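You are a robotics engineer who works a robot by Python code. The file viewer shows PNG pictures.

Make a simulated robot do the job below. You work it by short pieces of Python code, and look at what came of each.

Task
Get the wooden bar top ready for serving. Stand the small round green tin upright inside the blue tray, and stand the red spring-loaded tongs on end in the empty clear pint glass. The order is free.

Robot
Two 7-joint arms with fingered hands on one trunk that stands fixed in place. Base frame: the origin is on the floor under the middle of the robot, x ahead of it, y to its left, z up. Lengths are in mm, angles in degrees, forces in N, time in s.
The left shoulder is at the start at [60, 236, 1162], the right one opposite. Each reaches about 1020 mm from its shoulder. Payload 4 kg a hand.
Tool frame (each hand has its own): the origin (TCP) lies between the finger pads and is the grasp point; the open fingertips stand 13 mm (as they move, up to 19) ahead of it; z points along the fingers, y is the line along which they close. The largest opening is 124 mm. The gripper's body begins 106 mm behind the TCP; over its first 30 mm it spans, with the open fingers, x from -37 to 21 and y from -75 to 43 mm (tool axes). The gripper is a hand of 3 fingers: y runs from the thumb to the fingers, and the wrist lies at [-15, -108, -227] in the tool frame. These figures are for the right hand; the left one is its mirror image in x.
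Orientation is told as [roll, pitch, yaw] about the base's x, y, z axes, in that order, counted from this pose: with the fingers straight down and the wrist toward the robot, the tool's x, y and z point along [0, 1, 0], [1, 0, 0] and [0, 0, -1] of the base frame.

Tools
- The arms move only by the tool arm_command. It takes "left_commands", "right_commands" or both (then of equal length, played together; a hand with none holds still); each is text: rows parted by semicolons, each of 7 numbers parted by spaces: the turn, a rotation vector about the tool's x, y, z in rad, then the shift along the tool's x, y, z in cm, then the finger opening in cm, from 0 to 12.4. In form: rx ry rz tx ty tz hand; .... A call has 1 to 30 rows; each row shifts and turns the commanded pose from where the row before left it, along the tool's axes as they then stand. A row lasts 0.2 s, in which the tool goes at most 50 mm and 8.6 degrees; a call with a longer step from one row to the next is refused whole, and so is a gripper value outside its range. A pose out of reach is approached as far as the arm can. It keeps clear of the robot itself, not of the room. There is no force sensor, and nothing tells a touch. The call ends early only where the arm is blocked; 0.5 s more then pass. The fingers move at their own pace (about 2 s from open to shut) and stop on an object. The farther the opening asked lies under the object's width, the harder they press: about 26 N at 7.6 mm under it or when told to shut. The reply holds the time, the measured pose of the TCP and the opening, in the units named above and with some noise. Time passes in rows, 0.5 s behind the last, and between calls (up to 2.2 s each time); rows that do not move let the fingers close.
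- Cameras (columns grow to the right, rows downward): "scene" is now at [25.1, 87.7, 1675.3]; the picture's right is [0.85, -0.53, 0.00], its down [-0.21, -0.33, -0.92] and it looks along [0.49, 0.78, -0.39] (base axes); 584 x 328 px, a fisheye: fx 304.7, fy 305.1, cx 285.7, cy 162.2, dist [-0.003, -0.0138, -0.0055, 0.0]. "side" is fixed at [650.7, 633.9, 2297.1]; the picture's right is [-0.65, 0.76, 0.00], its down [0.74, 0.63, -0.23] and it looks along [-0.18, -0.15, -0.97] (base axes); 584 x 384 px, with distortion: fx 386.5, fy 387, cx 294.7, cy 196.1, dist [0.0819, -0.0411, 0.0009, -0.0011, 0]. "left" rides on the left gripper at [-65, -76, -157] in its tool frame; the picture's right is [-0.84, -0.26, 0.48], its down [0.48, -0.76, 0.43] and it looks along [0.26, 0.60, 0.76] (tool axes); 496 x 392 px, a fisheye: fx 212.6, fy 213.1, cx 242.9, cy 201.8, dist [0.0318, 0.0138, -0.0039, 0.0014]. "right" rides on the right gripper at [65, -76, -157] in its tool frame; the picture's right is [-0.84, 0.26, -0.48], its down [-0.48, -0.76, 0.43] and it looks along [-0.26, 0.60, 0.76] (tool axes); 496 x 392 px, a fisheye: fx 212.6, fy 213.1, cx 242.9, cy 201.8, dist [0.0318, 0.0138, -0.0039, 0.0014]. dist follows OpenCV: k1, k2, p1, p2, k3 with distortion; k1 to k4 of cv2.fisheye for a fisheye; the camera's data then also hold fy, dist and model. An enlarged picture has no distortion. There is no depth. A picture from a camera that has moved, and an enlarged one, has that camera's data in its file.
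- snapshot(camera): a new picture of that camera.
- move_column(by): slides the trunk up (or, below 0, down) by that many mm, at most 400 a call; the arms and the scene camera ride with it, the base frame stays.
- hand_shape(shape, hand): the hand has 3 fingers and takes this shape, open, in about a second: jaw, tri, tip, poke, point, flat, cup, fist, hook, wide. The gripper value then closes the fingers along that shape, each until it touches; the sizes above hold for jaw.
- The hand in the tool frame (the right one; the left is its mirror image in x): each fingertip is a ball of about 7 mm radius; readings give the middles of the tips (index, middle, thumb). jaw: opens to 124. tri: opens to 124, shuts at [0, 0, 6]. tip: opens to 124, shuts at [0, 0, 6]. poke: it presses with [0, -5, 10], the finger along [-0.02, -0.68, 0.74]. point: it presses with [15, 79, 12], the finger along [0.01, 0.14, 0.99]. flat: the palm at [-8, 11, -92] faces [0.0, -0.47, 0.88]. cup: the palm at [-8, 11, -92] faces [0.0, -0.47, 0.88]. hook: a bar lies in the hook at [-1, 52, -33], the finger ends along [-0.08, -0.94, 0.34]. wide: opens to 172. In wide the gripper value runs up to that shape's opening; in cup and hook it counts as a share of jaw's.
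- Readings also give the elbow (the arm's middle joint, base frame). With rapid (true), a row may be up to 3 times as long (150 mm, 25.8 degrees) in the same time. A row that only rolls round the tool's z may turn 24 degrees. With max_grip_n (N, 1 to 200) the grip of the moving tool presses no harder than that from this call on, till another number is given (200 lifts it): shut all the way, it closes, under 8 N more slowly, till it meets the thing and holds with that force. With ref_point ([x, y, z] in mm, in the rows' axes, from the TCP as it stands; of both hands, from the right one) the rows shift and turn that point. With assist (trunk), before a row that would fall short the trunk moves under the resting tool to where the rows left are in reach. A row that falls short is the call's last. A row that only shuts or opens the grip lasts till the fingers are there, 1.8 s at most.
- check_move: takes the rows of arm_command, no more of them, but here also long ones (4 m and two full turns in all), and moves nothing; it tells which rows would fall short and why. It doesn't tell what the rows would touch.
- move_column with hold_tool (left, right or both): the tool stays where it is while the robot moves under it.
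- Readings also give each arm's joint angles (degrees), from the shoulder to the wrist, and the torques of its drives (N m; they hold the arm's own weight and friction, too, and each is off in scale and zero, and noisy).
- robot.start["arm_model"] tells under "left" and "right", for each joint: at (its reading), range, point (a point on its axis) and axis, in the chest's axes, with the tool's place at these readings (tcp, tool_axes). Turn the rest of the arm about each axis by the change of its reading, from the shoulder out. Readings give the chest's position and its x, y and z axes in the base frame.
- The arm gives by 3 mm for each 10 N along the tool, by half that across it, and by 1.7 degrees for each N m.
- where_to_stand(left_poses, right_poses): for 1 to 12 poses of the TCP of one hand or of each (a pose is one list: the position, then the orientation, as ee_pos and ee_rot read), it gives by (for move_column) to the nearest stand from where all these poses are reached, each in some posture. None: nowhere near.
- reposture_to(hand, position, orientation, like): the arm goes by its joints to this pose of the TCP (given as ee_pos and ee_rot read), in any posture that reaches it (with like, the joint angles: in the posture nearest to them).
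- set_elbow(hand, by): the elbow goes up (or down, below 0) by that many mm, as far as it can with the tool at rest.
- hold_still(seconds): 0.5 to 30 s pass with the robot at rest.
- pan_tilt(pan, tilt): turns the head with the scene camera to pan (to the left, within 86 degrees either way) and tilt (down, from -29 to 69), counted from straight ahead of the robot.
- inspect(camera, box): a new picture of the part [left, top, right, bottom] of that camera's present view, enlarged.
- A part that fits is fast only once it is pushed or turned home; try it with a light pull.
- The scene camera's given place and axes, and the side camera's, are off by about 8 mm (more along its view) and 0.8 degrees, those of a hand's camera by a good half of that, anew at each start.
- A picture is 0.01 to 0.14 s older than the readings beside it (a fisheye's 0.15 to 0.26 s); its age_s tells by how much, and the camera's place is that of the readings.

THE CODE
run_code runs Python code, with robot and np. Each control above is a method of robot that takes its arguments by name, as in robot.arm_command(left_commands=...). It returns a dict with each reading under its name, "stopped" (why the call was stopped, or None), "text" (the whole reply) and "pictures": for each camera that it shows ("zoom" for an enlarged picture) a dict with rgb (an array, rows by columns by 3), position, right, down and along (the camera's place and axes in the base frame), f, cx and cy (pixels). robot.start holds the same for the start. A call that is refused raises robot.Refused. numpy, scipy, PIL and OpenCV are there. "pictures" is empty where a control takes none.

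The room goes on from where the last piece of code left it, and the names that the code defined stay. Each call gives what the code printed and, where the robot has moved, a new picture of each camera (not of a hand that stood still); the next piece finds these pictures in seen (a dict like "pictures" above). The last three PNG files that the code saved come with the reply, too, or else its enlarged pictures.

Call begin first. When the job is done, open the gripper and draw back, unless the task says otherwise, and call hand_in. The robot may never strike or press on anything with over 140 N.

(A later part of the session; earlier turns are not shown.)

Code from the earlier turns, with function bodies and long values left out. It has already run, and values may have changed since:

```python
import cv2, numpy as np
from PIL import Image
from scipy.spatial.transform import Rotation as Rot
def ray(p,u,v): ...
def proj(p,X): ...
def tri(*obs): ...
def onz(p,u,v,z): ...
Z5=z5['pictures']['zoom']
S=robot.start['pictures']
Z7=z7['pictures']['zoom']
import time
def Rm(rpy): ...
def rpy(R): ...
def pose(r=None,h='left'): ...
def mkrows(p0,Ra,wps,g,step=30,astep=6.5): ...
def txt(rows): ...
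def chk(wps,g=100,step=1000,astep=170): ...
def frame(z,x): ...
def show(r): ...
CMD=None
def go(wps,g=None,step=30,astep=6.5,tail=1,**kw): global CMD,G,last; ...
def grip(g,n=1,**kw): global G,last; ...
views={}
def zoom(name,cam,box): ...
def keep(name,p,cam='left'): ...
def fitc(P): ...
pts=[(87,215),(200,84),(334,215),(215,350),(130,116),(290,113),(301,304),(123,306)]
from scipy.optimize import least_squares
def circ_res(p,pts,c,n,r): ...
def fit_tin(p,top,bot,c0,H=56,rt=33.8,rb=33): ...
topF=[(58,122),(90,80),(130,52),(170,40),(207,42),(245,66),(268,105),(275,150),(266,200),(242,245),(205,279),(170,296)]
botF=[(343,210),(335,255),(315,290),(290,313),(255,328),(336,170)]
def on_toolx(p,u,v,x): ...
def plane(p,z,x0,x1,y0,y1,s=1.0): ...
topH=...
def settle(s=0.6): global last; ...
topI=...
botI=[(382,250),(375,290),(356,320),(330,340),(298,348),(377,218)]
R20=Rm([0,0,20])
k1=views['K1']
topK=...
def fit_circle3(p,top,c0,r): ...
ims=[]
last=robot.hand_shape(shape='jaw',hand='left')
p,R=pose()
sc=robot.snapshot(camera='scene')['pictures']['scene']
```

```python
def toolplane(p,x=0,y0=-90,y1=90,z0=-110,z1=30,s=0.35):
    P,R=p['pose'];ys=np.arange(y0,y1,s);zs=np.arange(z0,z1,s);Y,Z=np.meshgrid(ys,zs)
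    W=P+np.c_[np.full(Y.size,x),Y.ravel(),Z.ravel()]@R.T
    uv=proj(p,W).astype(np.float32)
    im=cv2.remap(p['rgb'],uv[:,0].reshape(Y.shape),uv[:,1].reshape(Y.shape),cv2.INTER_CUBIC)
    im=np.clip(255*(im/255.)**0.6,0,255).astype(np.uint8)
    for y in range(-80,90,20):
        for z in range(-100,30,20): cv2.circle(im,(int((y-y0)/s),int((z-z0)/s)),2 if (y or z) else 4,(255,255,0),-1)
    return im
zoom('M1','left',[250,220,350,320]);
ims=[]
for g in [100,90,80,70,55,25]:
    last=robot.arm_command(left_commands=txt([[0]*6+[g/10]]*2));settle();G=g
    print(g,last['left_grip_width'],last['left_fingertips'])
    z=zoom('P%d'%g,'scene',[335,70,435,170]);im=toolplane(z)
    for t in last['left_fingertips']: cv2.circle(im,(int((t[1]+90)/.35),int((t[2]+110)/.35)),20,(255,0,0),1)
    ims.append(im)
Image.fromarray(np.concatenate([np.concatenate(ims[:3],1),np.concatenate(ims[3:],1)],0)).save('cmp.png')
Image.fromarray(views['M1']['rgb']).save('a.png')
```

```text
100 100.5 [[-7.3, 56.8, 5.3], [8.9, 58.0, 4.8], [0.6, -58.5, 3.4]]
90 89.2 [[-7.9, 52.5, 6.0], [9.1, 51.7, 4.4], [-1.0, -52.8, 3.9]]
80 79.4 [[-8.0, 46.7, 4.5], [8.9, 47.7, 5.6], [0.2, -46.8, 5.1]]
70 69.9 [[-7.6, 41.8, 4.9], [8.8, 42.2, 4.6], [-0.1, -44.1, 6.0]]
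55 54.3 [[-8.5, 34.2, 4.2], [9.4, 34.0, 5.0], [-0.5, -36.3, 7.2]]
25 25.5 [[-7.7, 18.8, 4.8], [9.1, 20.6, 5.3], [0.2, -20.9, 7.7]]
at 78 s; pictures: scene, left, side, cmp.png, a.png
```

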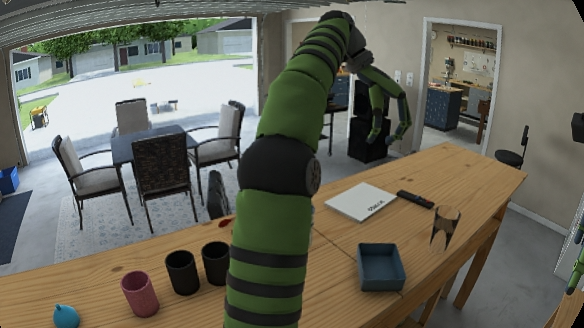

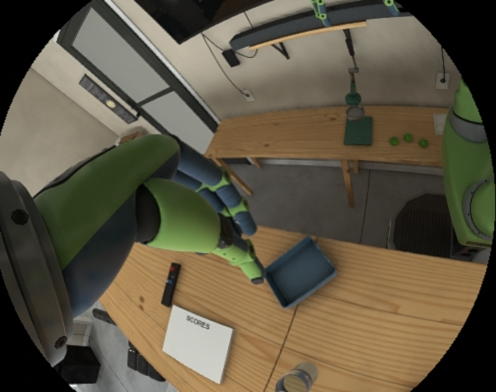

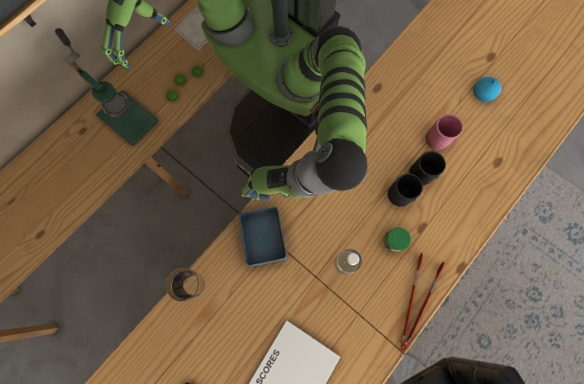

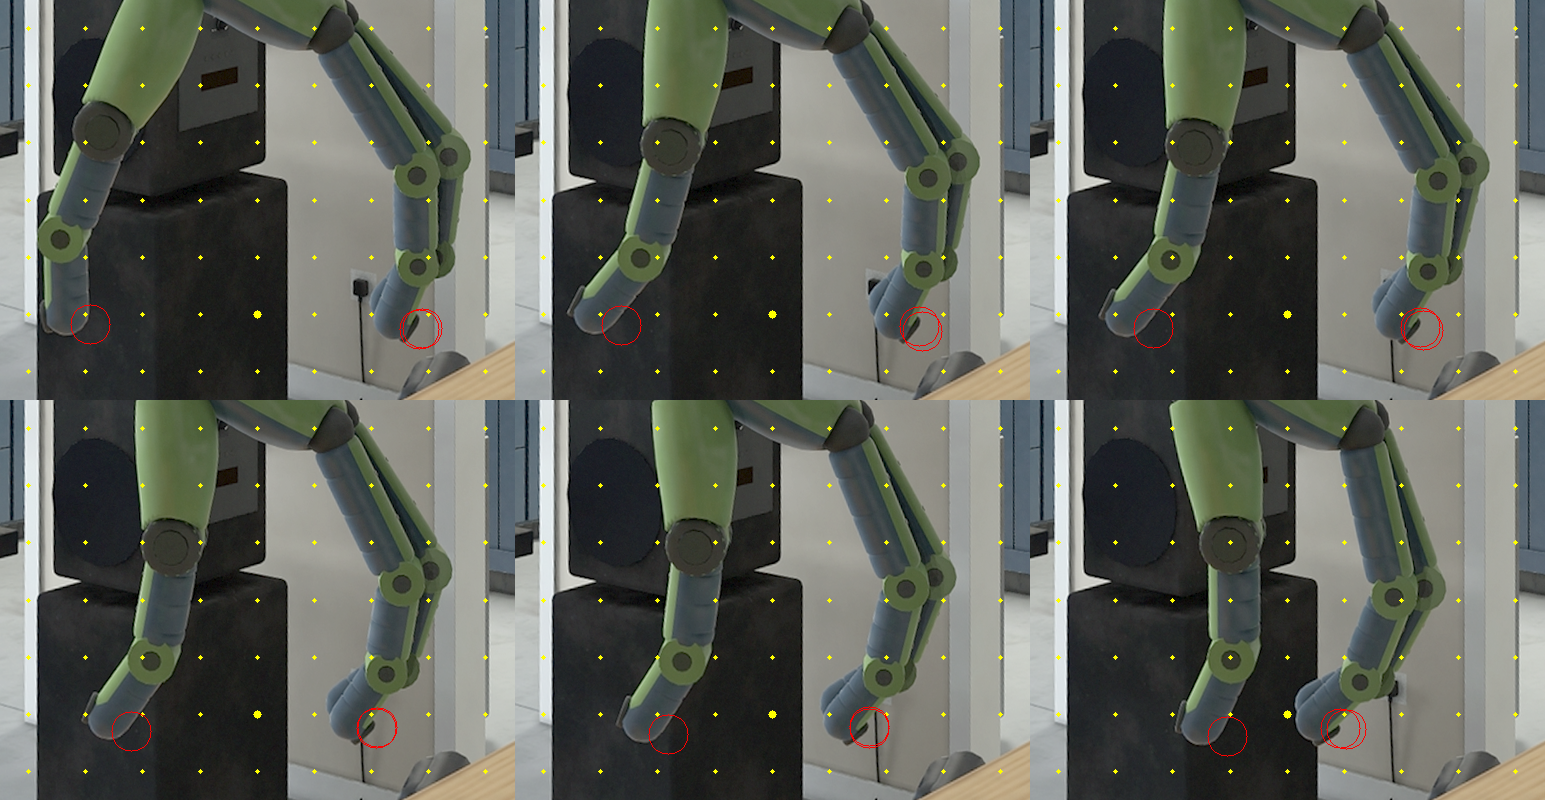

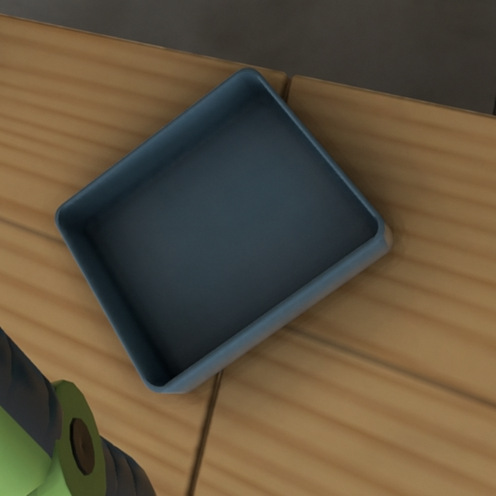

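```python
l1=views['L1']
topL=[(163,197),(188,157),(225,132),(258,124),(295,133),(325,162),(338,200),(334,245),(313,290),(275,321),(235,332)]
print(fitc([onz(l1,u,v,1169) for u,v in topL])[:2])
m1=views['M1'];a2=views['A2']
for pm,pa,p5 in [((250,66),(386,232),(335,309)),((388,228),(277,350),(302,437)),((156,396),(45,256),(144,413)),((53,213),(136,163),(182,304))]:
    print(tri((m1,*pm),(a2,*pa),(Z5,*p5)))
print('seam near end',tri((m1,289,75),(a2,377,284),(Z5,366,344)))
Rp=Rm([0,-15,20])
go([([329,700,1480],Rm([0,0,10])),([325,772,1330],Rp)],g=100,step=35)
go([([325,772,1215],Rp)],step=25);settle()
keep('N',robot.snapshot(camera='left')['pictures']['left'])
zoom('N1','left',[200,210,340,350]);
```

```text
(array([329.2, 775.5]), np.float64(33.924259369545716))
(array([ 580.2,  364.2, 1166.8]), array([3.9, 4. , 2.8]))
(array([ 488.2,  434.6, 1168.2]), array([2.9, 5.4, 3.6]))
(array([ 583.2,  558.2, 1170.3]), array([3.5, 5.1, 2.8]))
(array([ 673.7,  486.1, 1171.5]), array([3.1, 3.6, 2.3]))
seam near end (array([ 567.3,  353.6, 1117.2]), array([1.3, 2.5, 1.3]))
t 82.6 stopped None pos [323.9, 769.0, 1334.2] rot [0.2, -14.7, 19.9] grip 102.1
 q [-4.7, -15.5, -61.3, 91.6, 19.4, 42.3, -60.3] elbow [-24.7, 409.8, 1561.5] chest [0.9, 0.9, 1211.5]
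 tq [-0.48, 1.71, 5.09, -8.75, 0.68, -0.3, 0.07] tips [[-7.4, 57.0, 4.3], [9.3, 57.1, 4.6], [-0.4, -57.6, 3.3]]
 err [-1.1 -3.   4.2] [ 0.1  0.3 -0. ]
t 84.1 stopped None pos [324.9, 770.2, 1217.3] rot [0.2, -14.7, 19.9] grip 102.1
 q [-21.7, -18.4, -80.4, 103.0, 25.7, 29.2, -73.9] elbow [-34.8, 440.7, 1542.8] chest [0.9, 0.9, 1211.0]
 tq [0.39, 7.56, 5.59, -7.42, 0.49, -0.21, 0.09] tips [[-7.4, 57.0, 4.3], [9.3, 57.1, 4.6], [-0.4, -57.6, 3.3]]
 err [-0.1 -1.8  2.3] [ 0.1  0.3 -0. ]
at 85 s; pictures: scene, left, side, 150_zoom.png
```

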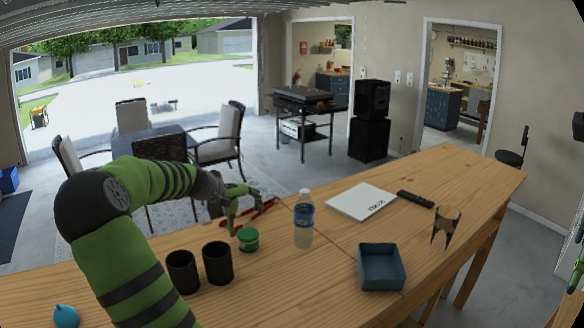

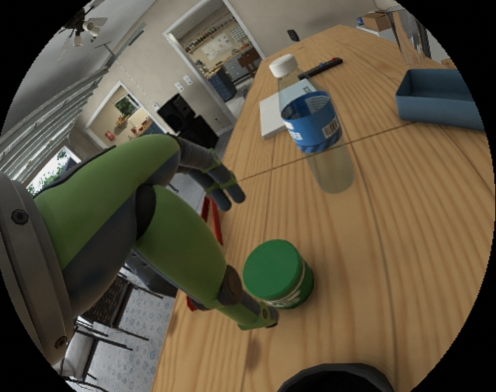

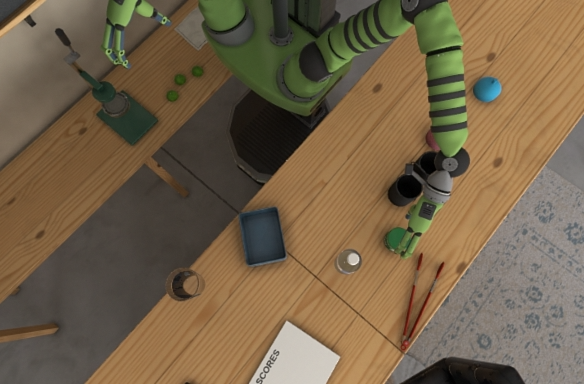

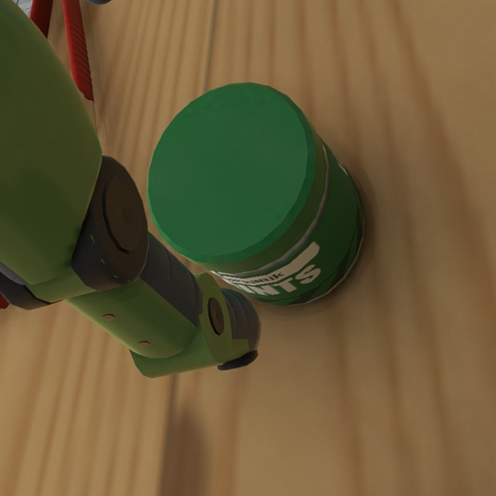

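```python
from scipy import ndimage as ndi
sl=dict(S['left']);sl['pose']=pose(robot.start);sl['cam']='left';views['S0']=sl
def corr(p,x):
    q=dict(p);P,R=p['pose']
    dR=R@Rot.from_rotvec(np.radians(x[3:6])).as_matrix()@R.T
    q['position']=np.array(p['position'])+R@x[:3]
    for k in ['right','down','along']: q[k]=dR@np.array(p[k])
    return q
def woodmask(rgb):
    h=cv2.cvtColor(rgb,cv2.COLOR_RGB2HSV)
    m=(h[...,0]>9)&(h[...,0]<22)&(h[...,1]>70)&(h[...,2]>60)
    m=ndi.binary_closing(m,iterations=2);return ndi.binary_erosion(m,iterations=4)
def calib(keys,x0,sig=2.0,s=2.0):
    xs=np.arange(100,1050,s);ys=np.arange(375,960,s);X,Y=np.meshgrid(xs,ys)
    gray={k:np.log(views[k]['rgb'][...,1].astype(np.float32)+10) for k in keys}
    def samp(k,x,im,order=1):
        uv=proj(corr(views[k],x),np.c_[X.ravel(),Y.ravel(),np.full(X.size,x[6])])
        return ndi.map_coordinates(im,[uv[:,1],uv[:,0]],order=order,cval=0).reshape(X.shape)
    M={}
    for k in keys:
        m=samp(k,x0,woodmask(views[k]['rgb']).astype(np.float32))>0.99
        c=views[k]['position'];dist=np.sqrt((X-c[0])**2+(Y-c[1])**2+(c[2]-x0[6])**2)
        m&=(dist**2/(c[2]-x0[6])<900)
        M[k]=ndi.binary_erosion(m,iterations=4)
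    def feat(k,x):
        g=samp(k,x,gray[k]);return ndi.gaussian_filter(g,sig)-ndi.gaussian_filter(g,sig*2)
    pairs=[(a,b) for i,a in enumerate(keys) for b in keys[i+1:] if (M[a]&M[b]).sum()>500]
    def res(x):
        F={k:feat(k,x) for k in keys};out=[]
        for a,b in pairs:
            m=M[a]&M[b];out.append(((F[a]-F[b])[m])[::3]*30)
        return np.concatenate(out+[x[:3]/4*3,x[3:6]/0.45*3])
    r=least_squares(res,x0,loss='soft_l1',f_scale=0.3,x_scale=[1,1,1,.2,.2,.2,1],diff_step=None,max_nfev=15,jac=lambda x:np.stack([(res(x+e)-res(x-e))/(2*e.sum()) for e in np.diag([.3,.3,.3,.05,.05,.05,.3])],1))
    return r.x,r.cost,0.5*np.sum(res(x0)**2),len(pairs)
np.set_printoptions(precision=2)
keys=['S0','A','B','H','N','M']
x=np.array([0,0,0,0,0,0,1114.])
t0=time.time()
for sig in [3,1.5]:
    x,c,c0,n=calib(keys,x,sig);print(x,c,c0,n,time.time()-t0)
XC=x
Image.fromarray(np.concatenate([np.concatenate([plane(corr(views[k],x),x[6],150,900,330,1000,1.5) for k in keys[i:i+3]],1) for i in (0,3)],0)).save('cmp.png')
```

```text
[   7.32  -16.9    -4.42   -1.29   -0.63    0.22 1110.61] 4852.649050890831 108172.41628073622 15 81.27727460861206
[   4.82  -17.29    9.05   -1.68   -0.73   -0.14 1104.79] 7025.997407594147 25888.519766566278 15 155.43243050575256
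at 85 s; pictures: cmp.png
```

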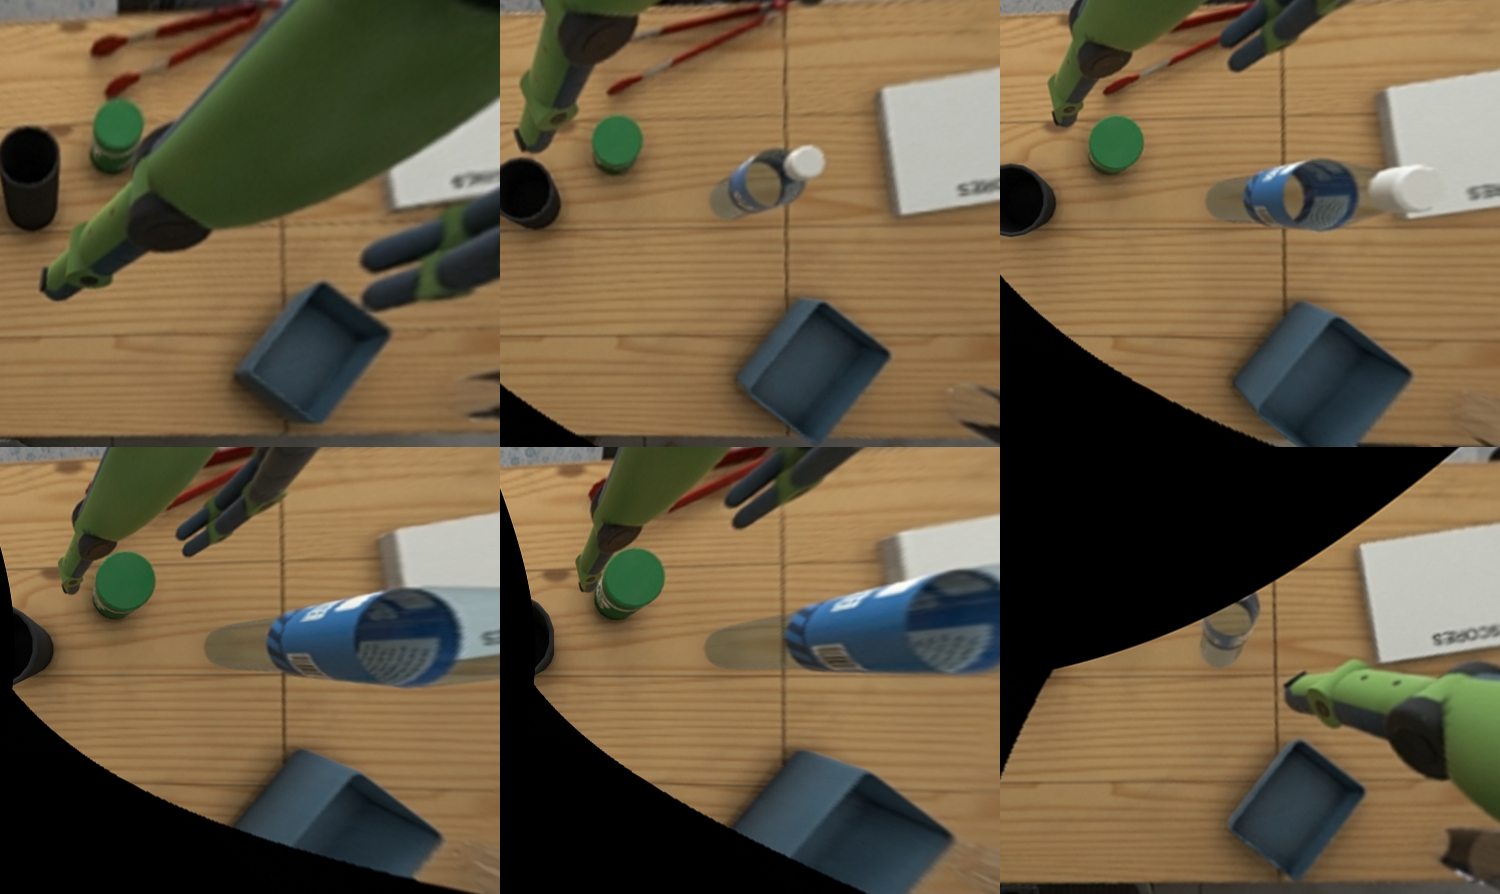

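```python
for nm,z in [('Z5',Z5),('Z7',Z7)]:
    q=dict(z);q['pose']=pose(robot.start);views[nm]=q
V=views
PT={'t1':[('M1',250,66),('A2',386,232),('Z5',335,309)],'t2':[('M1',388,228),('A2',277,350),('Z5',302,437)],
    't3':[('M1',156,396),('A2',45,256),('Z5',144,413)],'t4':[('M1',53,213),('A2',136,163),('Z5',182,304)],
    'hinge':[('A1',95,63),('Z7',180,54)],'tip1':[('A1',172,381),('Z7',255,222)]}
TABLEPT={'s0':[('M1',289,75),('A2',377,284),('Z5',366,344)]}
topN=[(148,190),(155,150),(178,115),(210,91),(245,83),(278,92),(303,115),(316,152),(311,195),(289,233),(255,259),(215,267),(180,256),(156,228)]
botN=[(365,225),(356,260),(335,287),(305,303),(270,304),(362,200)]
topA=[(219,375),(228,343),(250,322),(275,316),(305,327),(326,355),(331,385),(322,415),(298,436),(270,440),(242,428),(224,402)]
botA=[(352,390),(346,415),(332,435)]
botB=[(372,248),(365,290),(345,325),(312,353),(275,361)]
botH=[(399,262),(391,303),(371,341),(338,367),(300,380)]
CIRC=[(0,'A1',topA,botA),(0,'B1',pts,botB),(1,'H1',topH,botH),(1,'I1',topI,botI),(1,'F1',topF,botF),(2,'L1',topL,[(384,255),(374,292),(352,322),(322,339),(290,342)]),(2,'N1',topN,botN)]
FING=[('I1',[-8,57.1,5.1],213,78),('I1',[9,57.2,5.2],176,100),('I1',[0,-58.2,3.8],305,425),('S_jaw_68',[-8,41.3,5],283,159),('S_jaw_68',[9,41,5],256,173),('S_jaw_68',[0,-42,5.5],324,333),
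      ('S_jaw_20',[-8,17,5],296,199),('S_jaw_20',[0,-18,7.5],307,277)]
def ba_res(x,show=False):
    Q={k:corr(V[k],x) for k in V if 'pose' in V[k] and V[k].get('cam','left')=='left'}
    zt,H,rt,rb=x[6:10];C=x[10:16].reshape(3,2);out={}
    for n,obs in PT.items():
        X,_=tri(*[(Q[k],u,v) for k,u,v in obs]);r=[]
        for k,u,v in obs:
            o,d=ray(Q[k],u,v);r+=list(np.cross(X-o,d)/1.5)
        out[n]=np.array(r)
    for n,obs in TABLEPT.items():
        P=np.array([onz(Q[k],u,v,zt) for k,u,v in obs]);out[n]=((P-P.mean(0))[:,:2]/1.5).ravel()
    up=np.array([0,0,1.])
    for i,k,tp,bt in CIRC:
        out['c'+k]=np.array(circ_res(Q[k],tp,np.r_[C[i],zt+H],up,rt)+circ_res(Q[k],bt,np.r_[C[i],zt+1],up,rb))/1.0
    r=[]
    for k,t,u,v in FING:
        P,R=V[k]['pose'];o,d=ray(Q[k],u,v);r+=list(np.cross(P+R@np.array(t)-o,d)/1.0)
    out['fing']=np.array(r);out['prior']=np.r_[x[:3]/3,x[3:6]/0.35,(rt-rb-0.7)/0.7]
    if show:
        for k,v in out.items(): print(k,np.round(np.sqrt(np.mean(v**2)),2),end='; ')
    return np.concatenate(list(out.values()))
x0=np.r_[np.zeros(6),1113,56,34,33,321,772,330,775,329,775]
s=least_squares(ba_res,x0);print(s.x);ba_res(s.x,True);print();print(np.sqrt(np.diag(np.linalg.inv(s.jac.T@s.jac))))
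XC=s.x
Image.fromarray(np.concatenate([np.concatenate([plane(corr(views[k],XC),XC[6],150,900,330,1000,1.5) for k in keys[i:i+3]],1) for i in (0,3)],0)).save('cmp.png')
```

```text
[   0.11    1.76    6.09    0.16    0.43    0.42 1110.34   53.12   34.03   33.01  321.18  773.99  331.74  776.01  331.35  776.2 ]
t1 0.71; t2 0.79; t3 0.64; t4 0.47; hinge 0.09; tip1 0.01; s0 0.73; cA1 0.45; cB1 0.96; cH1 0.8; cI1 0.82; cF1 0.48; cL1 0.74; cN1 0.68; fing 0.95; prior 1.06; 
[0.69 0.69 0.84 0.09 0.09 0.13 1.81 1.43 0.22 0.45 0.58 0.65 0.56 0.72 0.64 0.76]
at 85 s; pictures: cmp.png
```

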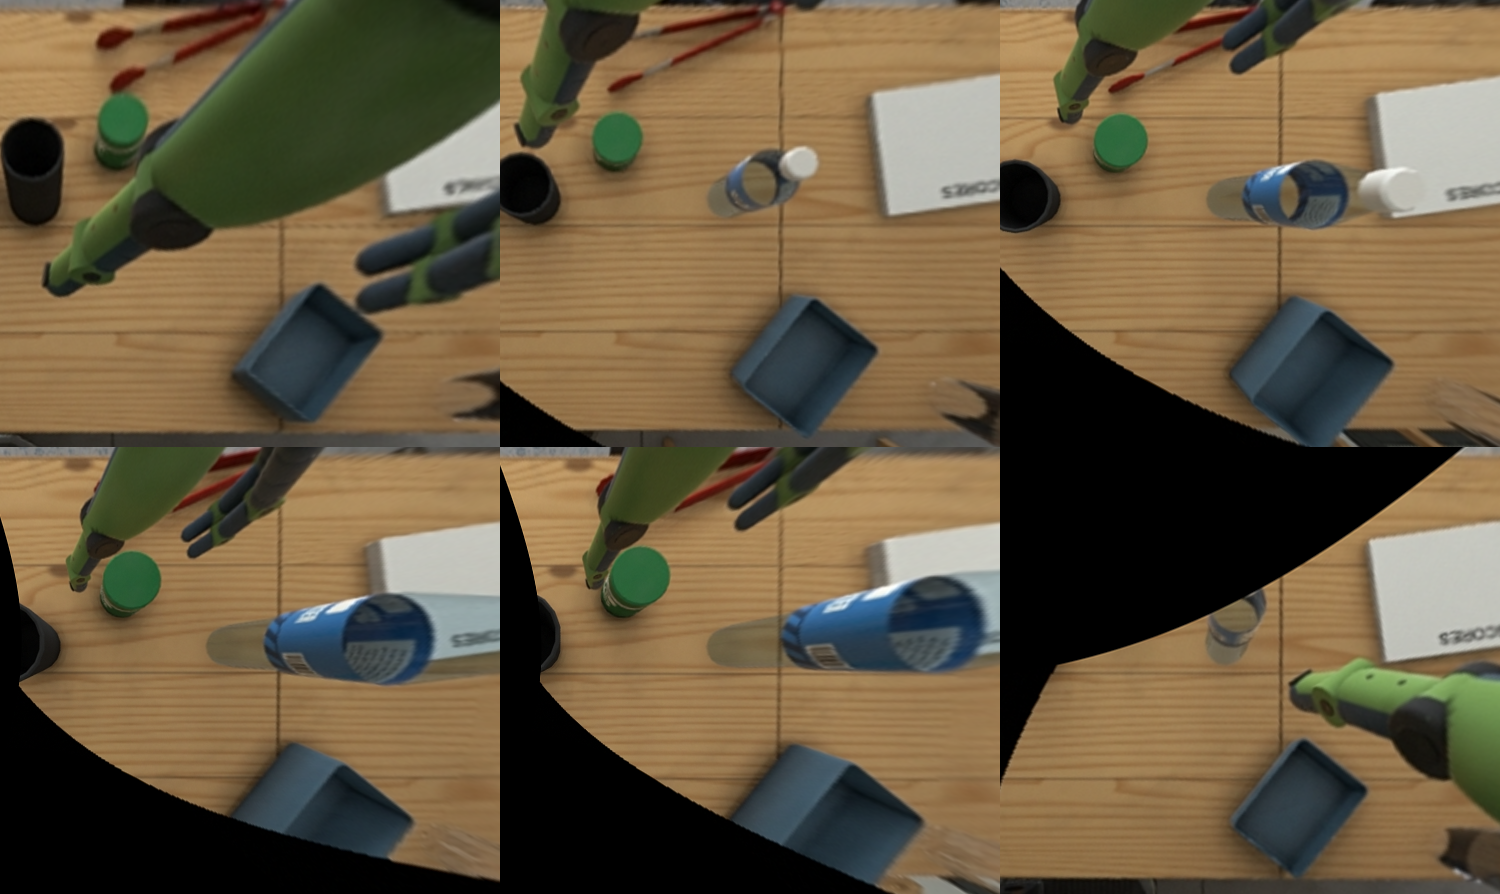

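```python
def cz(name,box): return corr(zoom(name,'left',box),XC)
def goto(P,R,g=None,step=15,n=1,tol=1.2):
    # go to a measured pose: correct for the standing offset
    P=np.array(P,float)
    off=(pose()[0]-CMD[0]) if CMD is not None else np.zeros(3)
    go([(P-off,R)],g=g,step=step)
    for i in range(n):
        e_=pose()[0]-P
        if np.abs(e_).max()>tol: go([(CMD[0]-e_,R)],step=step)
goto([325.8,774.1,1160],Rp,g=100)
goto([325.8,774.1,1142],Rp,step=9);settle()
zoom('O1','left',[170,170,330,350]);
grip(60,n=3,max_grip_n=14);settle()
zoom('O2','left',[170,170,330,350]);
zoom('O3','scene',[210,195,290,265]);
```

```text
t 86.1 stopped None pos [324.7, 775.9, 1160.5] rot [0.2, -14.7, 19.9] grip 102.1
 q [-33.5, -23.3, -91.2, 105.8, 23.5, 22.5, -76.9] elbow [-50.0, 472.4, 1512.8] chest [0.9, 1.1, 1211.0]
 tq [0.59, 11.48, 6.5, -6.64, 0.45, -0.23, 0.06] tips [[-7.4, 57.0, 4.3], [9.3, 57.1, 4.6], [-0.4, -57.6, 3.3]]
 err [-1.2  0.1  2.8] [ 0.08  0.35 -0.05]
t 86.6 stopped None pos [326.9, 774.4, 1160.5] rot [0.2, -14.7, 19.9] grip 102.1
 q [-33.4, -23.3, -91.0, 106.0, 23.5, 22.4, -76.9] elbow [-49.3, 472.2, 1513.8] chest [0.9, 1.1, 1211.0]
 tq [0.56, 11.56, 6.69, -6.42, 0.55, -0.22, 0.06] tips [[-7.4, 57.0, 4.3], [9.3, 57.1, 4.6], [-0.4, -57.6, 3.3]]
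 err [-0.1  0.4  3.3] [ 0.08  0.35 -0.05]
t 87.6 stopped None pos [325.2, 772.5, 1141.8] rot [0.2, -14.7, 19.9] grip 102.1
 q [-35.6, -25.2, -93.0, 107.3, 22.6, 20.0, -77.8] elbow [-58.0, 480.7, 1504.0] chest [0.8, 1.2, 1211.0]
 tq [0.05, 11.93, 6.57, -6.13, 0.37, -0.21, 0.03] tips [[-7.4, 57.0, 4.3], [9.3, 57.1, 4.6], [-0.4, -57.6, 3.3]]
 err [-0.7 -1.2  3.1] [ 0.08  0.35 -0.05]
t 88.3 stopped None pos [327.3, 773.9, 1142.5] rot [0.2, -14.7, 19.8] grip 102.1
 q [-36.3, -25.2, -93.5, 106.7, 22.5, 20.3, -77.6] elbow [-54.3, 483.1, 1502.0] chest [0.9, 1.1, 1211.0]
 tq [0.19, 12.2, 6.41, -7.08, 0.33, -0.09, 0.13] tips [[-7.4, 57.0, 4.3], [9.3, 57.1, 4.6], [-0.4, -57.6, 3.3]]
 err [ 0.8 -1.4  3.6] [ 0.08  0.35 -0.15]
t 90.6 stopped None pos [326.9, 774.0, 1142.5] rot [0.2, -14.8, 19.9] grip 77.3
 q [-36.2, -25.2, -93.5, 106.8, 22.5, 20.3, -77.7] elbow [-56.1, 484.4, 1502.0] chest [0.8, 1.1, 1211.0]
 tq [0.15, 12.99, 6.75, -6.23, 0.39, -0.09, 0.03] tips [[-8.0, 39.2, 5.1], [9.4, 37.6, 5.5], [-0.2, -46.5, 6.1]]
at 91 s; pictures: scene, left, side, 157_zoom.png, 160_zoom.png, 161_zoom.png
```

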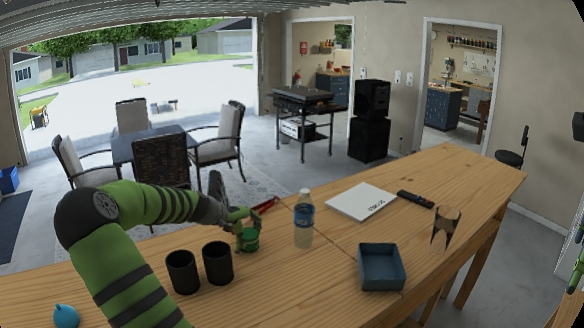

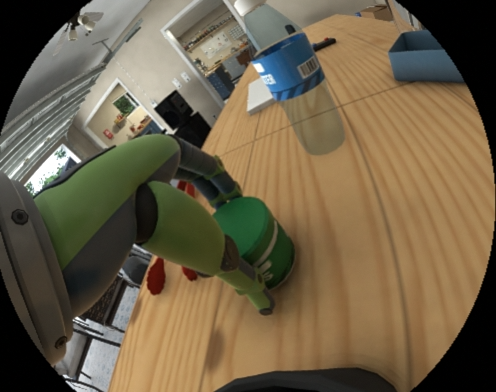

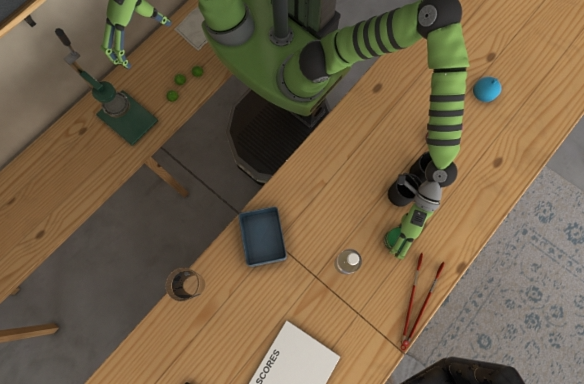

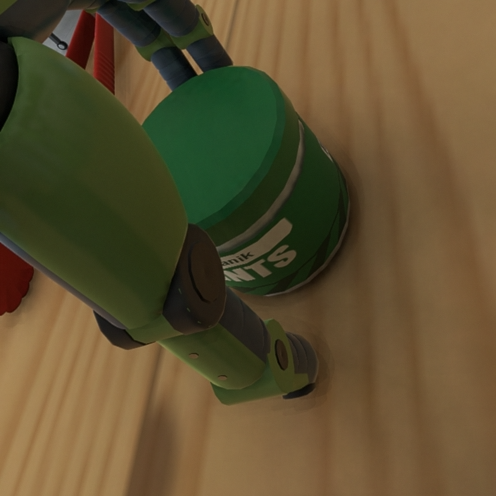

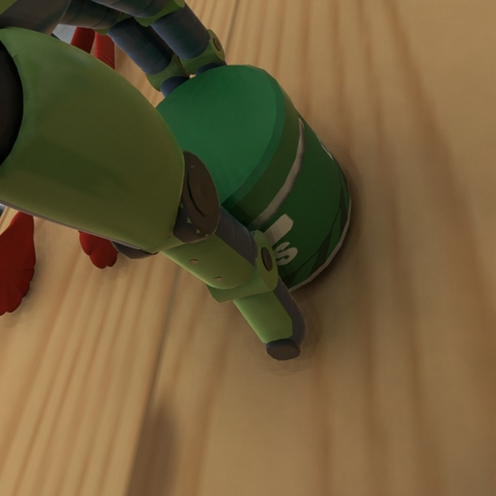

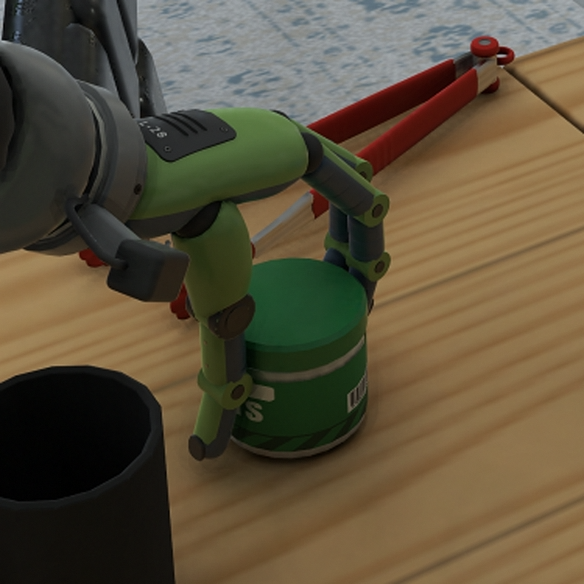

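```python
go([(CMD[0]+np.array([0,0,15.]),Rp)],step=8);settle(1.5);show(last)
zoom('Q1','left',[170,170,330,350]);
zoom('Q2','scene',[210,195,290,265]);
```

```text
t 92.1 stopped None pos [327.2, 774.5, 1156.1] rot [0.2, -14.7, 19.9] grip 77.3
 q [-34.1, -23.3, -91.9, 106.1, 24.5, 22.1, -78.0] elbow [-50.2, 475.6, 1513.5] chest [0.9, 1.0, 1211.1]
 tq [0.06, 11.92, 6.62, -7.26, 0.51, -0.06, 0.11] tips [[-8.0, 39.2, 5.1], [9.4, 37.6, 5.5], [-0.2, -46.5, 6.1]]
 err [ 0.7 -0.8  2.2] [ 0.08  0.35 -0.05]
t 93.6 stopped None pos [327.2, 774.7, 1156.1] rot [0.2, -14.7, 19.9] grip 77.3
 q [-34.1, -23.3, -91.9, 106.1, 24.4, 22.1, -78.0] elbow [-50.2, 475.6, 1513.5] chest [0.9, 1.1, 1211.1]
 tq [-0.01, 11.69, 6.66, -7.26, 0.47, -0.15, 0.07] tips [[-8.0, 39.2, 5.1], [9.4, 37.6, 5.5], [-0.2, -46.5, 6.1]]
at 94 s; pictures: scene, left, side, 165_zoom.png, 166_zoom.png
```

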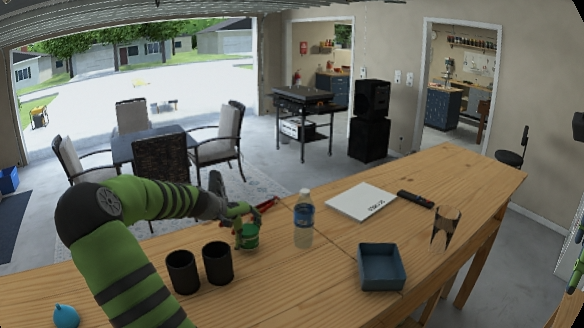

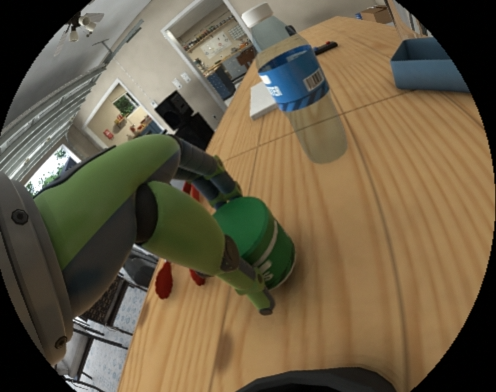

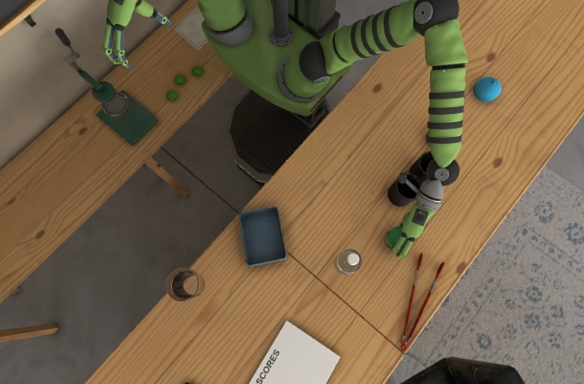

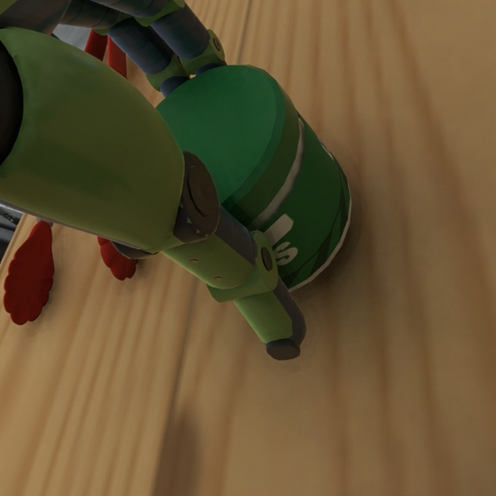

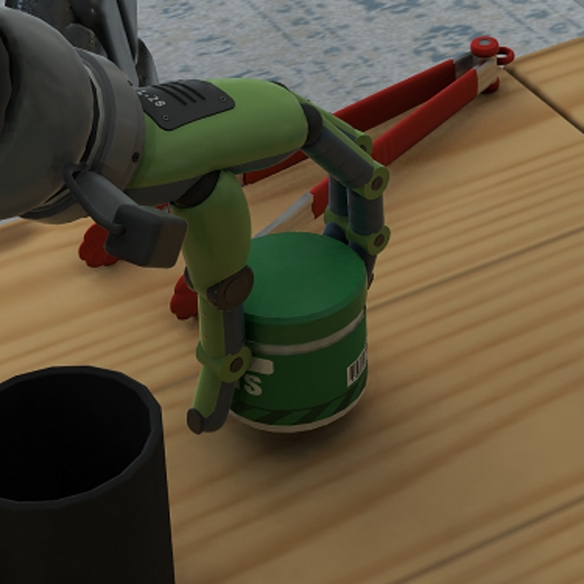

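```python
q1=corr(views['Q1'],XC)
topQ=[(158,107),(190,80),(225,66),(258,68),(280,88),(285,120),(272,160),(250,195),(228,213)]
botQ=[(350,190),(350,225),(335,257),(312,280),(292,289)]
ft=fit_tin(q1,topQ,botQ,[334,777,1178],H=52,rt=34,rb=33);print(ft)
P,R=pose();tin_tool=R.T@(ft[0]-P);print(tin_tool)
TC=np.array([tri(*[(corr(V[k],XC),u,v) for k,u,v in PT[n]])[0] for n in ['t1','t2','t3','t4']]);print(TC,TC.mean(0))
ax=(TC[2]-TC[1]+TC[3]-TC[0])/2;print(np.linalg.norm(ax),np.degrees(np.arctan2(ax[1],ax[0])),np.linalg.norm(TC[0]-TC[1]))
Rq=Rm([0,-15,52])
r=chk([([327,775,1380],Rp),([360,580,1380],Rm([0,-15,35])),([578,457,1380],Rq),([578,457,1145],Rq)],g=60)
```

```text
(array([ 331.37,  773.08, 1181.56]), array([0.47, 1.08]), array([ 0.05,  0.2 , -0.2 , -0.29, -0.05,  0.1 , -0.18,  0.39, -0.44, -0.42,  0.53,  0.56,  0.19, -0.79]))
[ -2.86   9.72 -23.78]
[[ 582.16  364.35 1155.21]
 [ 489.89  436.01 1157.61]
 [ 586.94  559.88 1159.54]
 [ 677.95  486.44 1159.82]] [ 584.24  461.67 1158.05]
156.30775943450215 51.90250149916418 116.86007128627826
every row is in reach
left fingertips at the last pose, as now bent (base frame): [[607.0, 483.0, 1152.0], [593.0, 493.0, 1152.0], [550.0, 423.0, 1128.0]]
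at 94 s; pictures: scene, side
```

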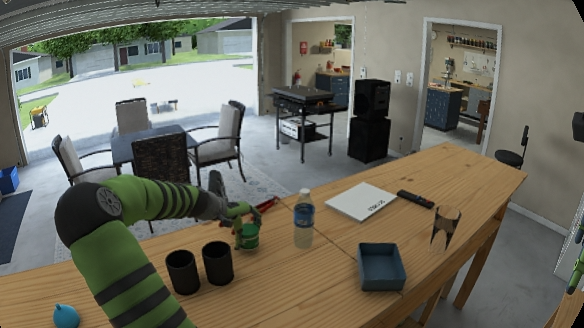

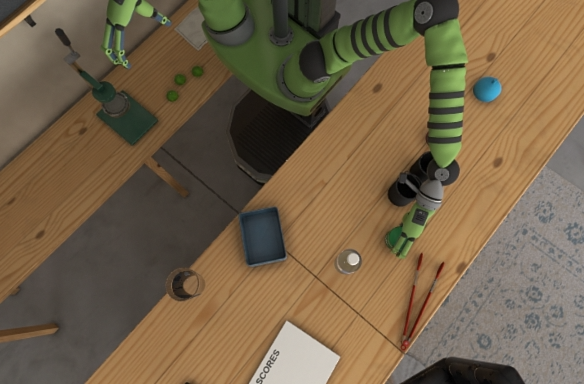

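```python
go([([327,775,1380],Rp)],step=22)
go([([370,570,1390],Rm([0,-15,35])),([578,457,1390],Rq)],step=25,astep=4);settle()
keep('R',robot.snapshot(camera='left')['pictures']['left']);
```

```text
t 96.2 stopped None pos [326.2, 773.6, 1383.3] rot [0.3, -14.7, 19.8] grip 77.4
 q [-1.9, -13.8, -57.8, 84.3, 18.1, 48.8, -56.1] elbow [-11.4, 402.7, 1567.6] chest [1.0, 0.9, 1211.3]
 tq [-0.09, 0.28, 4.54, -9.21, 0.68, -0.43, 0.08] tips [[-8.0, 39.2, 5.1], [9.4, 37.6, 5.5], [-0.5, -46.5, 7.2]]
 err [-0.8 -1.4  3.3] [ 0.17  0.38 -0.12]
t 101.4 stopped None pos [578.4, 456.9, 1391.0] rot [0.3, -15.1, 52.1] grip 78.0
 q [97.9, -29.9, 73.9, 99.2, -25.6, 37.9, 47.2] elbow [125.3, 185.3, 1603.2] chest [1.7, 1.3, 1211.0]
 tq [-4.53, -0.18, -2.44, -9.35, -0.39, -0.62, 0.03] tips [[-8.3, 40.1, 5.4], [9.2, 38.8, 4.9], [1.0, -46.1, 5.7]]
 err [ 0.4 -0.1  1. ] [0.26 0.17 0.18]
at 102 s; pictures: scene, left, side
```

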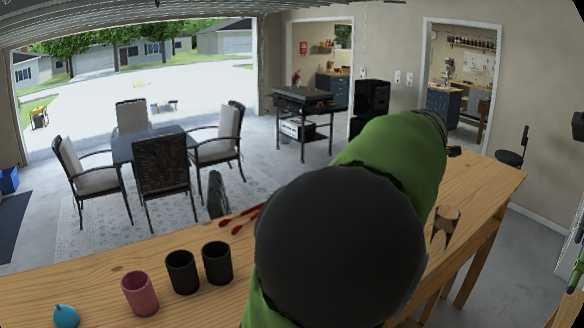

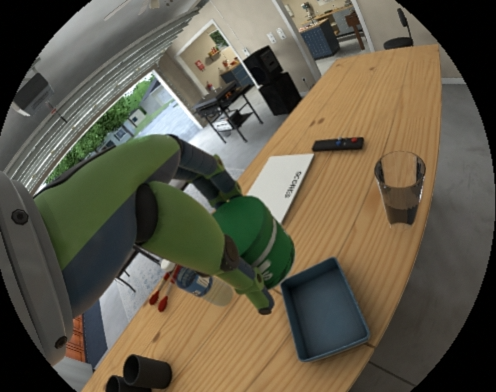

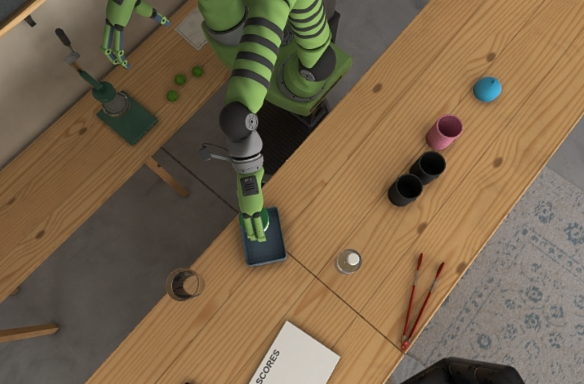

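```python
r1=cz('R1',[270,250,385,365]);r2=cz('R2',[360,140,445,230])
goto([579,457,1215],Rq,step=22,n=0);settle()
t1=cz('T1',[190,170,400,390])
```

```text
t 104.8 stopped None pos [578.5, 456.8, 1215.4] rot [0.3, -15.1, 52.1] grip 78.0
 q [113.7, -41.5, 83.8, 118.5, -23.6, 11.2, 57.5] elbow [199.9, 131.3, 1572.1] chest [1.8, 1.2, 1211.0]
 tq [-5.51, 6.66, -4.8, -8.22, -0.04, -0.48, 0.03] tips [[-7.8, 39.3, 4.8], [9.2, 37.8, 4.6], [0.3, -43.7, 8.5]]
 err [-0.4 -0.4  1.6] [0.26 0.17 0.18]
at 105 s; pictures: scene, left, side, 175_zoom.png, 176_zoom.png, 179_zoom.png
```

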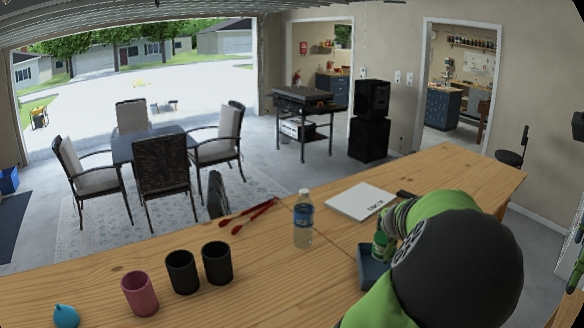

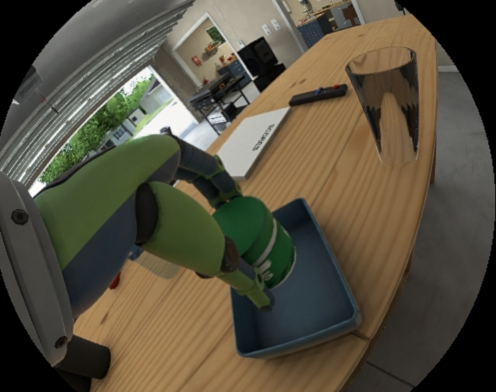

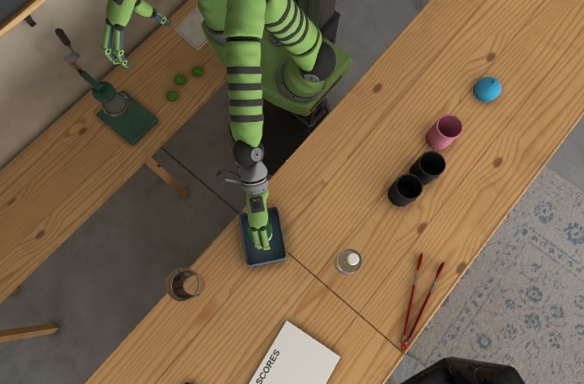

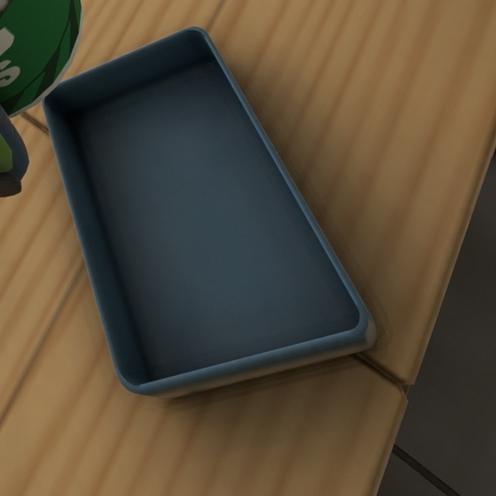

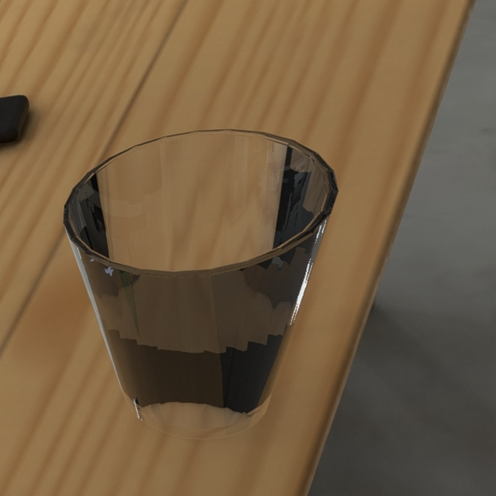

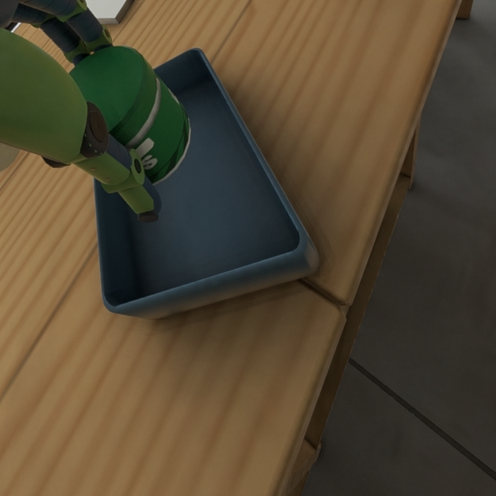

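```python
for a_,b_ in [((372,330),(311,250)),((128,398),(106,315)),((203,23),(200,45))]:
    print(tri((r1,*a_),(t1,*b_)),onz(r1,*a_,1157),onz(t1,*b_,1157))
print(onz(r1,39,96,1157))
print('seam',tri((r1,409,388),(t1,346,308)))
u=cz('U1',[170,170,330,350])
Image.fromarray(np.concatenate([views['Q1']['rgb'],u['rgb']],1)).save('cmp.png')
goto([579,457,1180],Rq,step=8,n=0);settle()
```

```text
(array([ 582.87,  366.36, 1153.07]), array([1.28, 1.28])) [ 581.56  366.67 1157.  ] [ 583.52  364.96 1157.  ]
(array([ 490.02,  439.3 , 1150.71]), array([0.71, 0.71])) [ 490.65  437.07 1157.  ] [ 492.99  436.14 1157.  ]
(array([ 683.64,  488.46, 1153.78]), array([0.87, 0.87])) [ 681.88  487.61 1157.  ] [ 682.26  485.26 1157.  ]
[ 586.51  562.   1157.  ]
seam (array([ 573.5 ,  354.63, 1083.8 ]), array([0.78, 0.78]))
t 106.8 stopped None pos [578.0, 456.8, 1180.4] rot [0.2, -15.0, 52.2] grip 77.9
 q [117.7, -44.9, 86.6, 121.0, -22.0, 6.0, 59.1] elbow [221.5, 119.3, 1554.5] chest [1.9, 1.1, 1211.0]
 tq [-5.61, 7.28, -5.18, -7.27, 0.07, -0.6, 0.14] tips [[-7.8, 39.3, 4.8], [9.2, 37.8, 4.6], [0.3, -43.7, 8.5]]
 err [-0.8 -0.3  1.9] [0.12 0.15 0.25]
at 107 s; pictures: scene, left, side, cmp.png
```

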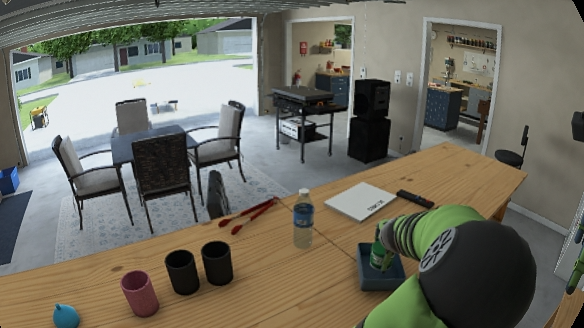

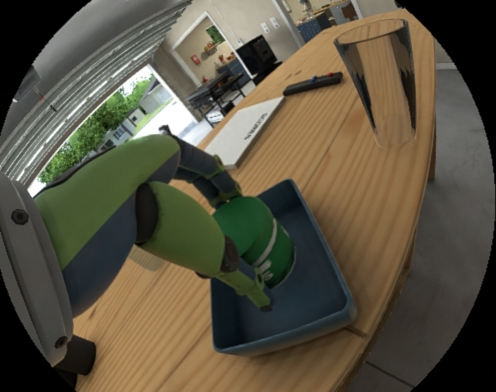

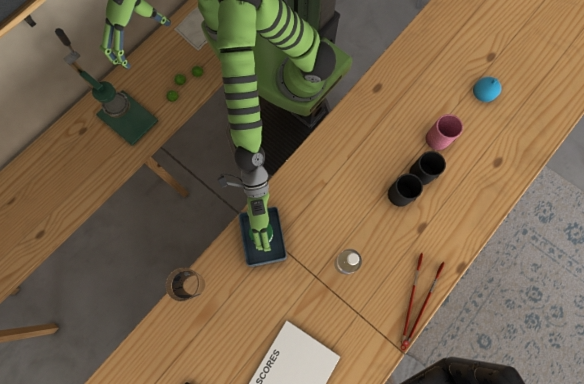

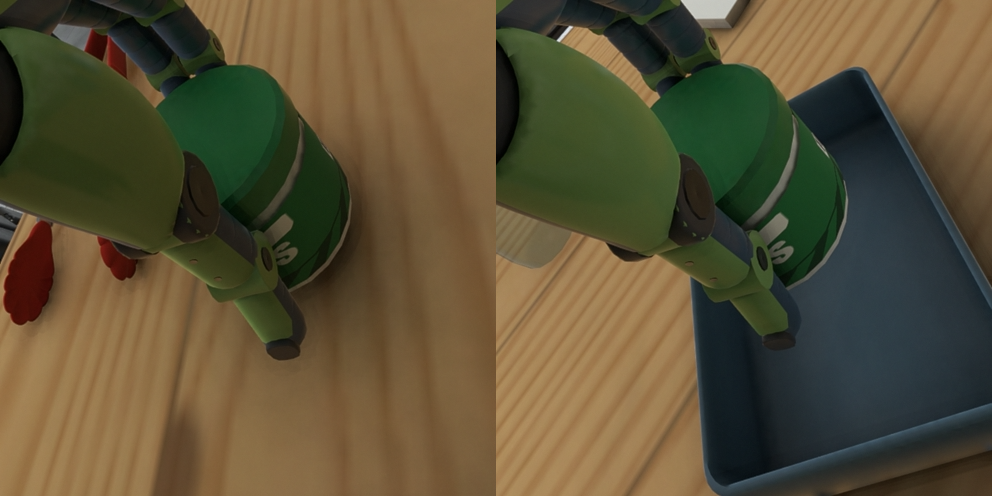

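```python
def stepz(dz,R):
    global last,CMD
    p=CMD[0]+np.array([0,0,dz])
    rows=mkrows(CMD[0],CMD[1],[(p,R)],G,8,5)+[[0]*6+[G/10]]
    last=robot.arm_command(left_commands=txt(rows));CMD=(p,R)
    print(round(p[2],1),last['left_ee_pos'],last['left_ee_rot'],last['left_joint torques'],last['left_grip_width'],last['left_fingertips'][2],last['stopped'])
goto([580,459,1152],Rq,step=7,n=0)
for i in range(4): stepz(-2,Rq)
settle();u=cz('U2',[170,170,330,350])
zoom('U2s','scene',[345,225,425,300]);
```

```text
t 109.1 stopped None pos [580.7, 459.3, 1152.1] rot [0.2, -15.3, 52.0] grip 77.4
 q [121.5, -47.7, 89.4, 122.4, -20.6, 1.7, 60.2] elbow [246.7, 107.9, 1541.3] chest [1.9, 1.1, 1211.0]
 tq [-5.43, 9.05, -5.56, -6.66, 0.16, -0.58, 0.1] tips [[-7.8, 39.3, 4.8], [9.2, 37.8, 4.6], [-0.4, -46.2, 6.4]]
 err [-0.2 -0.1  2. ] [ 0.36 -0.03  0.05]
1148.1 [580.4, 458.5, 1149.8] [0.2, -15.2, 52.0] [-5.5, 9.03, -5.62, -6.87, 0.13, -0.6, 0.12] 77.4 [-0.4, -46.2, 6.4] None
1146.1 [579.8, 459.3, 1148.5] [0.2, -15.2, 52.0] [-5.31, 9.1, -5.86, -6.63, 0.17, -0.61, 0.13] 77.4 [-0.4, -46.2, 6.4] None
1144.1 [580.6, 457.6, 1146.3] [0.2, -15.2, 52.0] [-5.6, 9.36, -5.92, -6.75, 0.15, -0.49, 0.14] 77.4 [-0.4, -46.2, 6.4] None
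1142.1 [582.5, 458.7, 1146.1] [0.3, -15.4, 52.0] [-5.93, 9.02, -5.51, -5.34, 0.13, -0.14, 0.05] 77.8 [-0.4, -46.2, 6.4] None
at 112 s; pictures: scene, left, side, 191_zoom.png, 192_zoom.png
```

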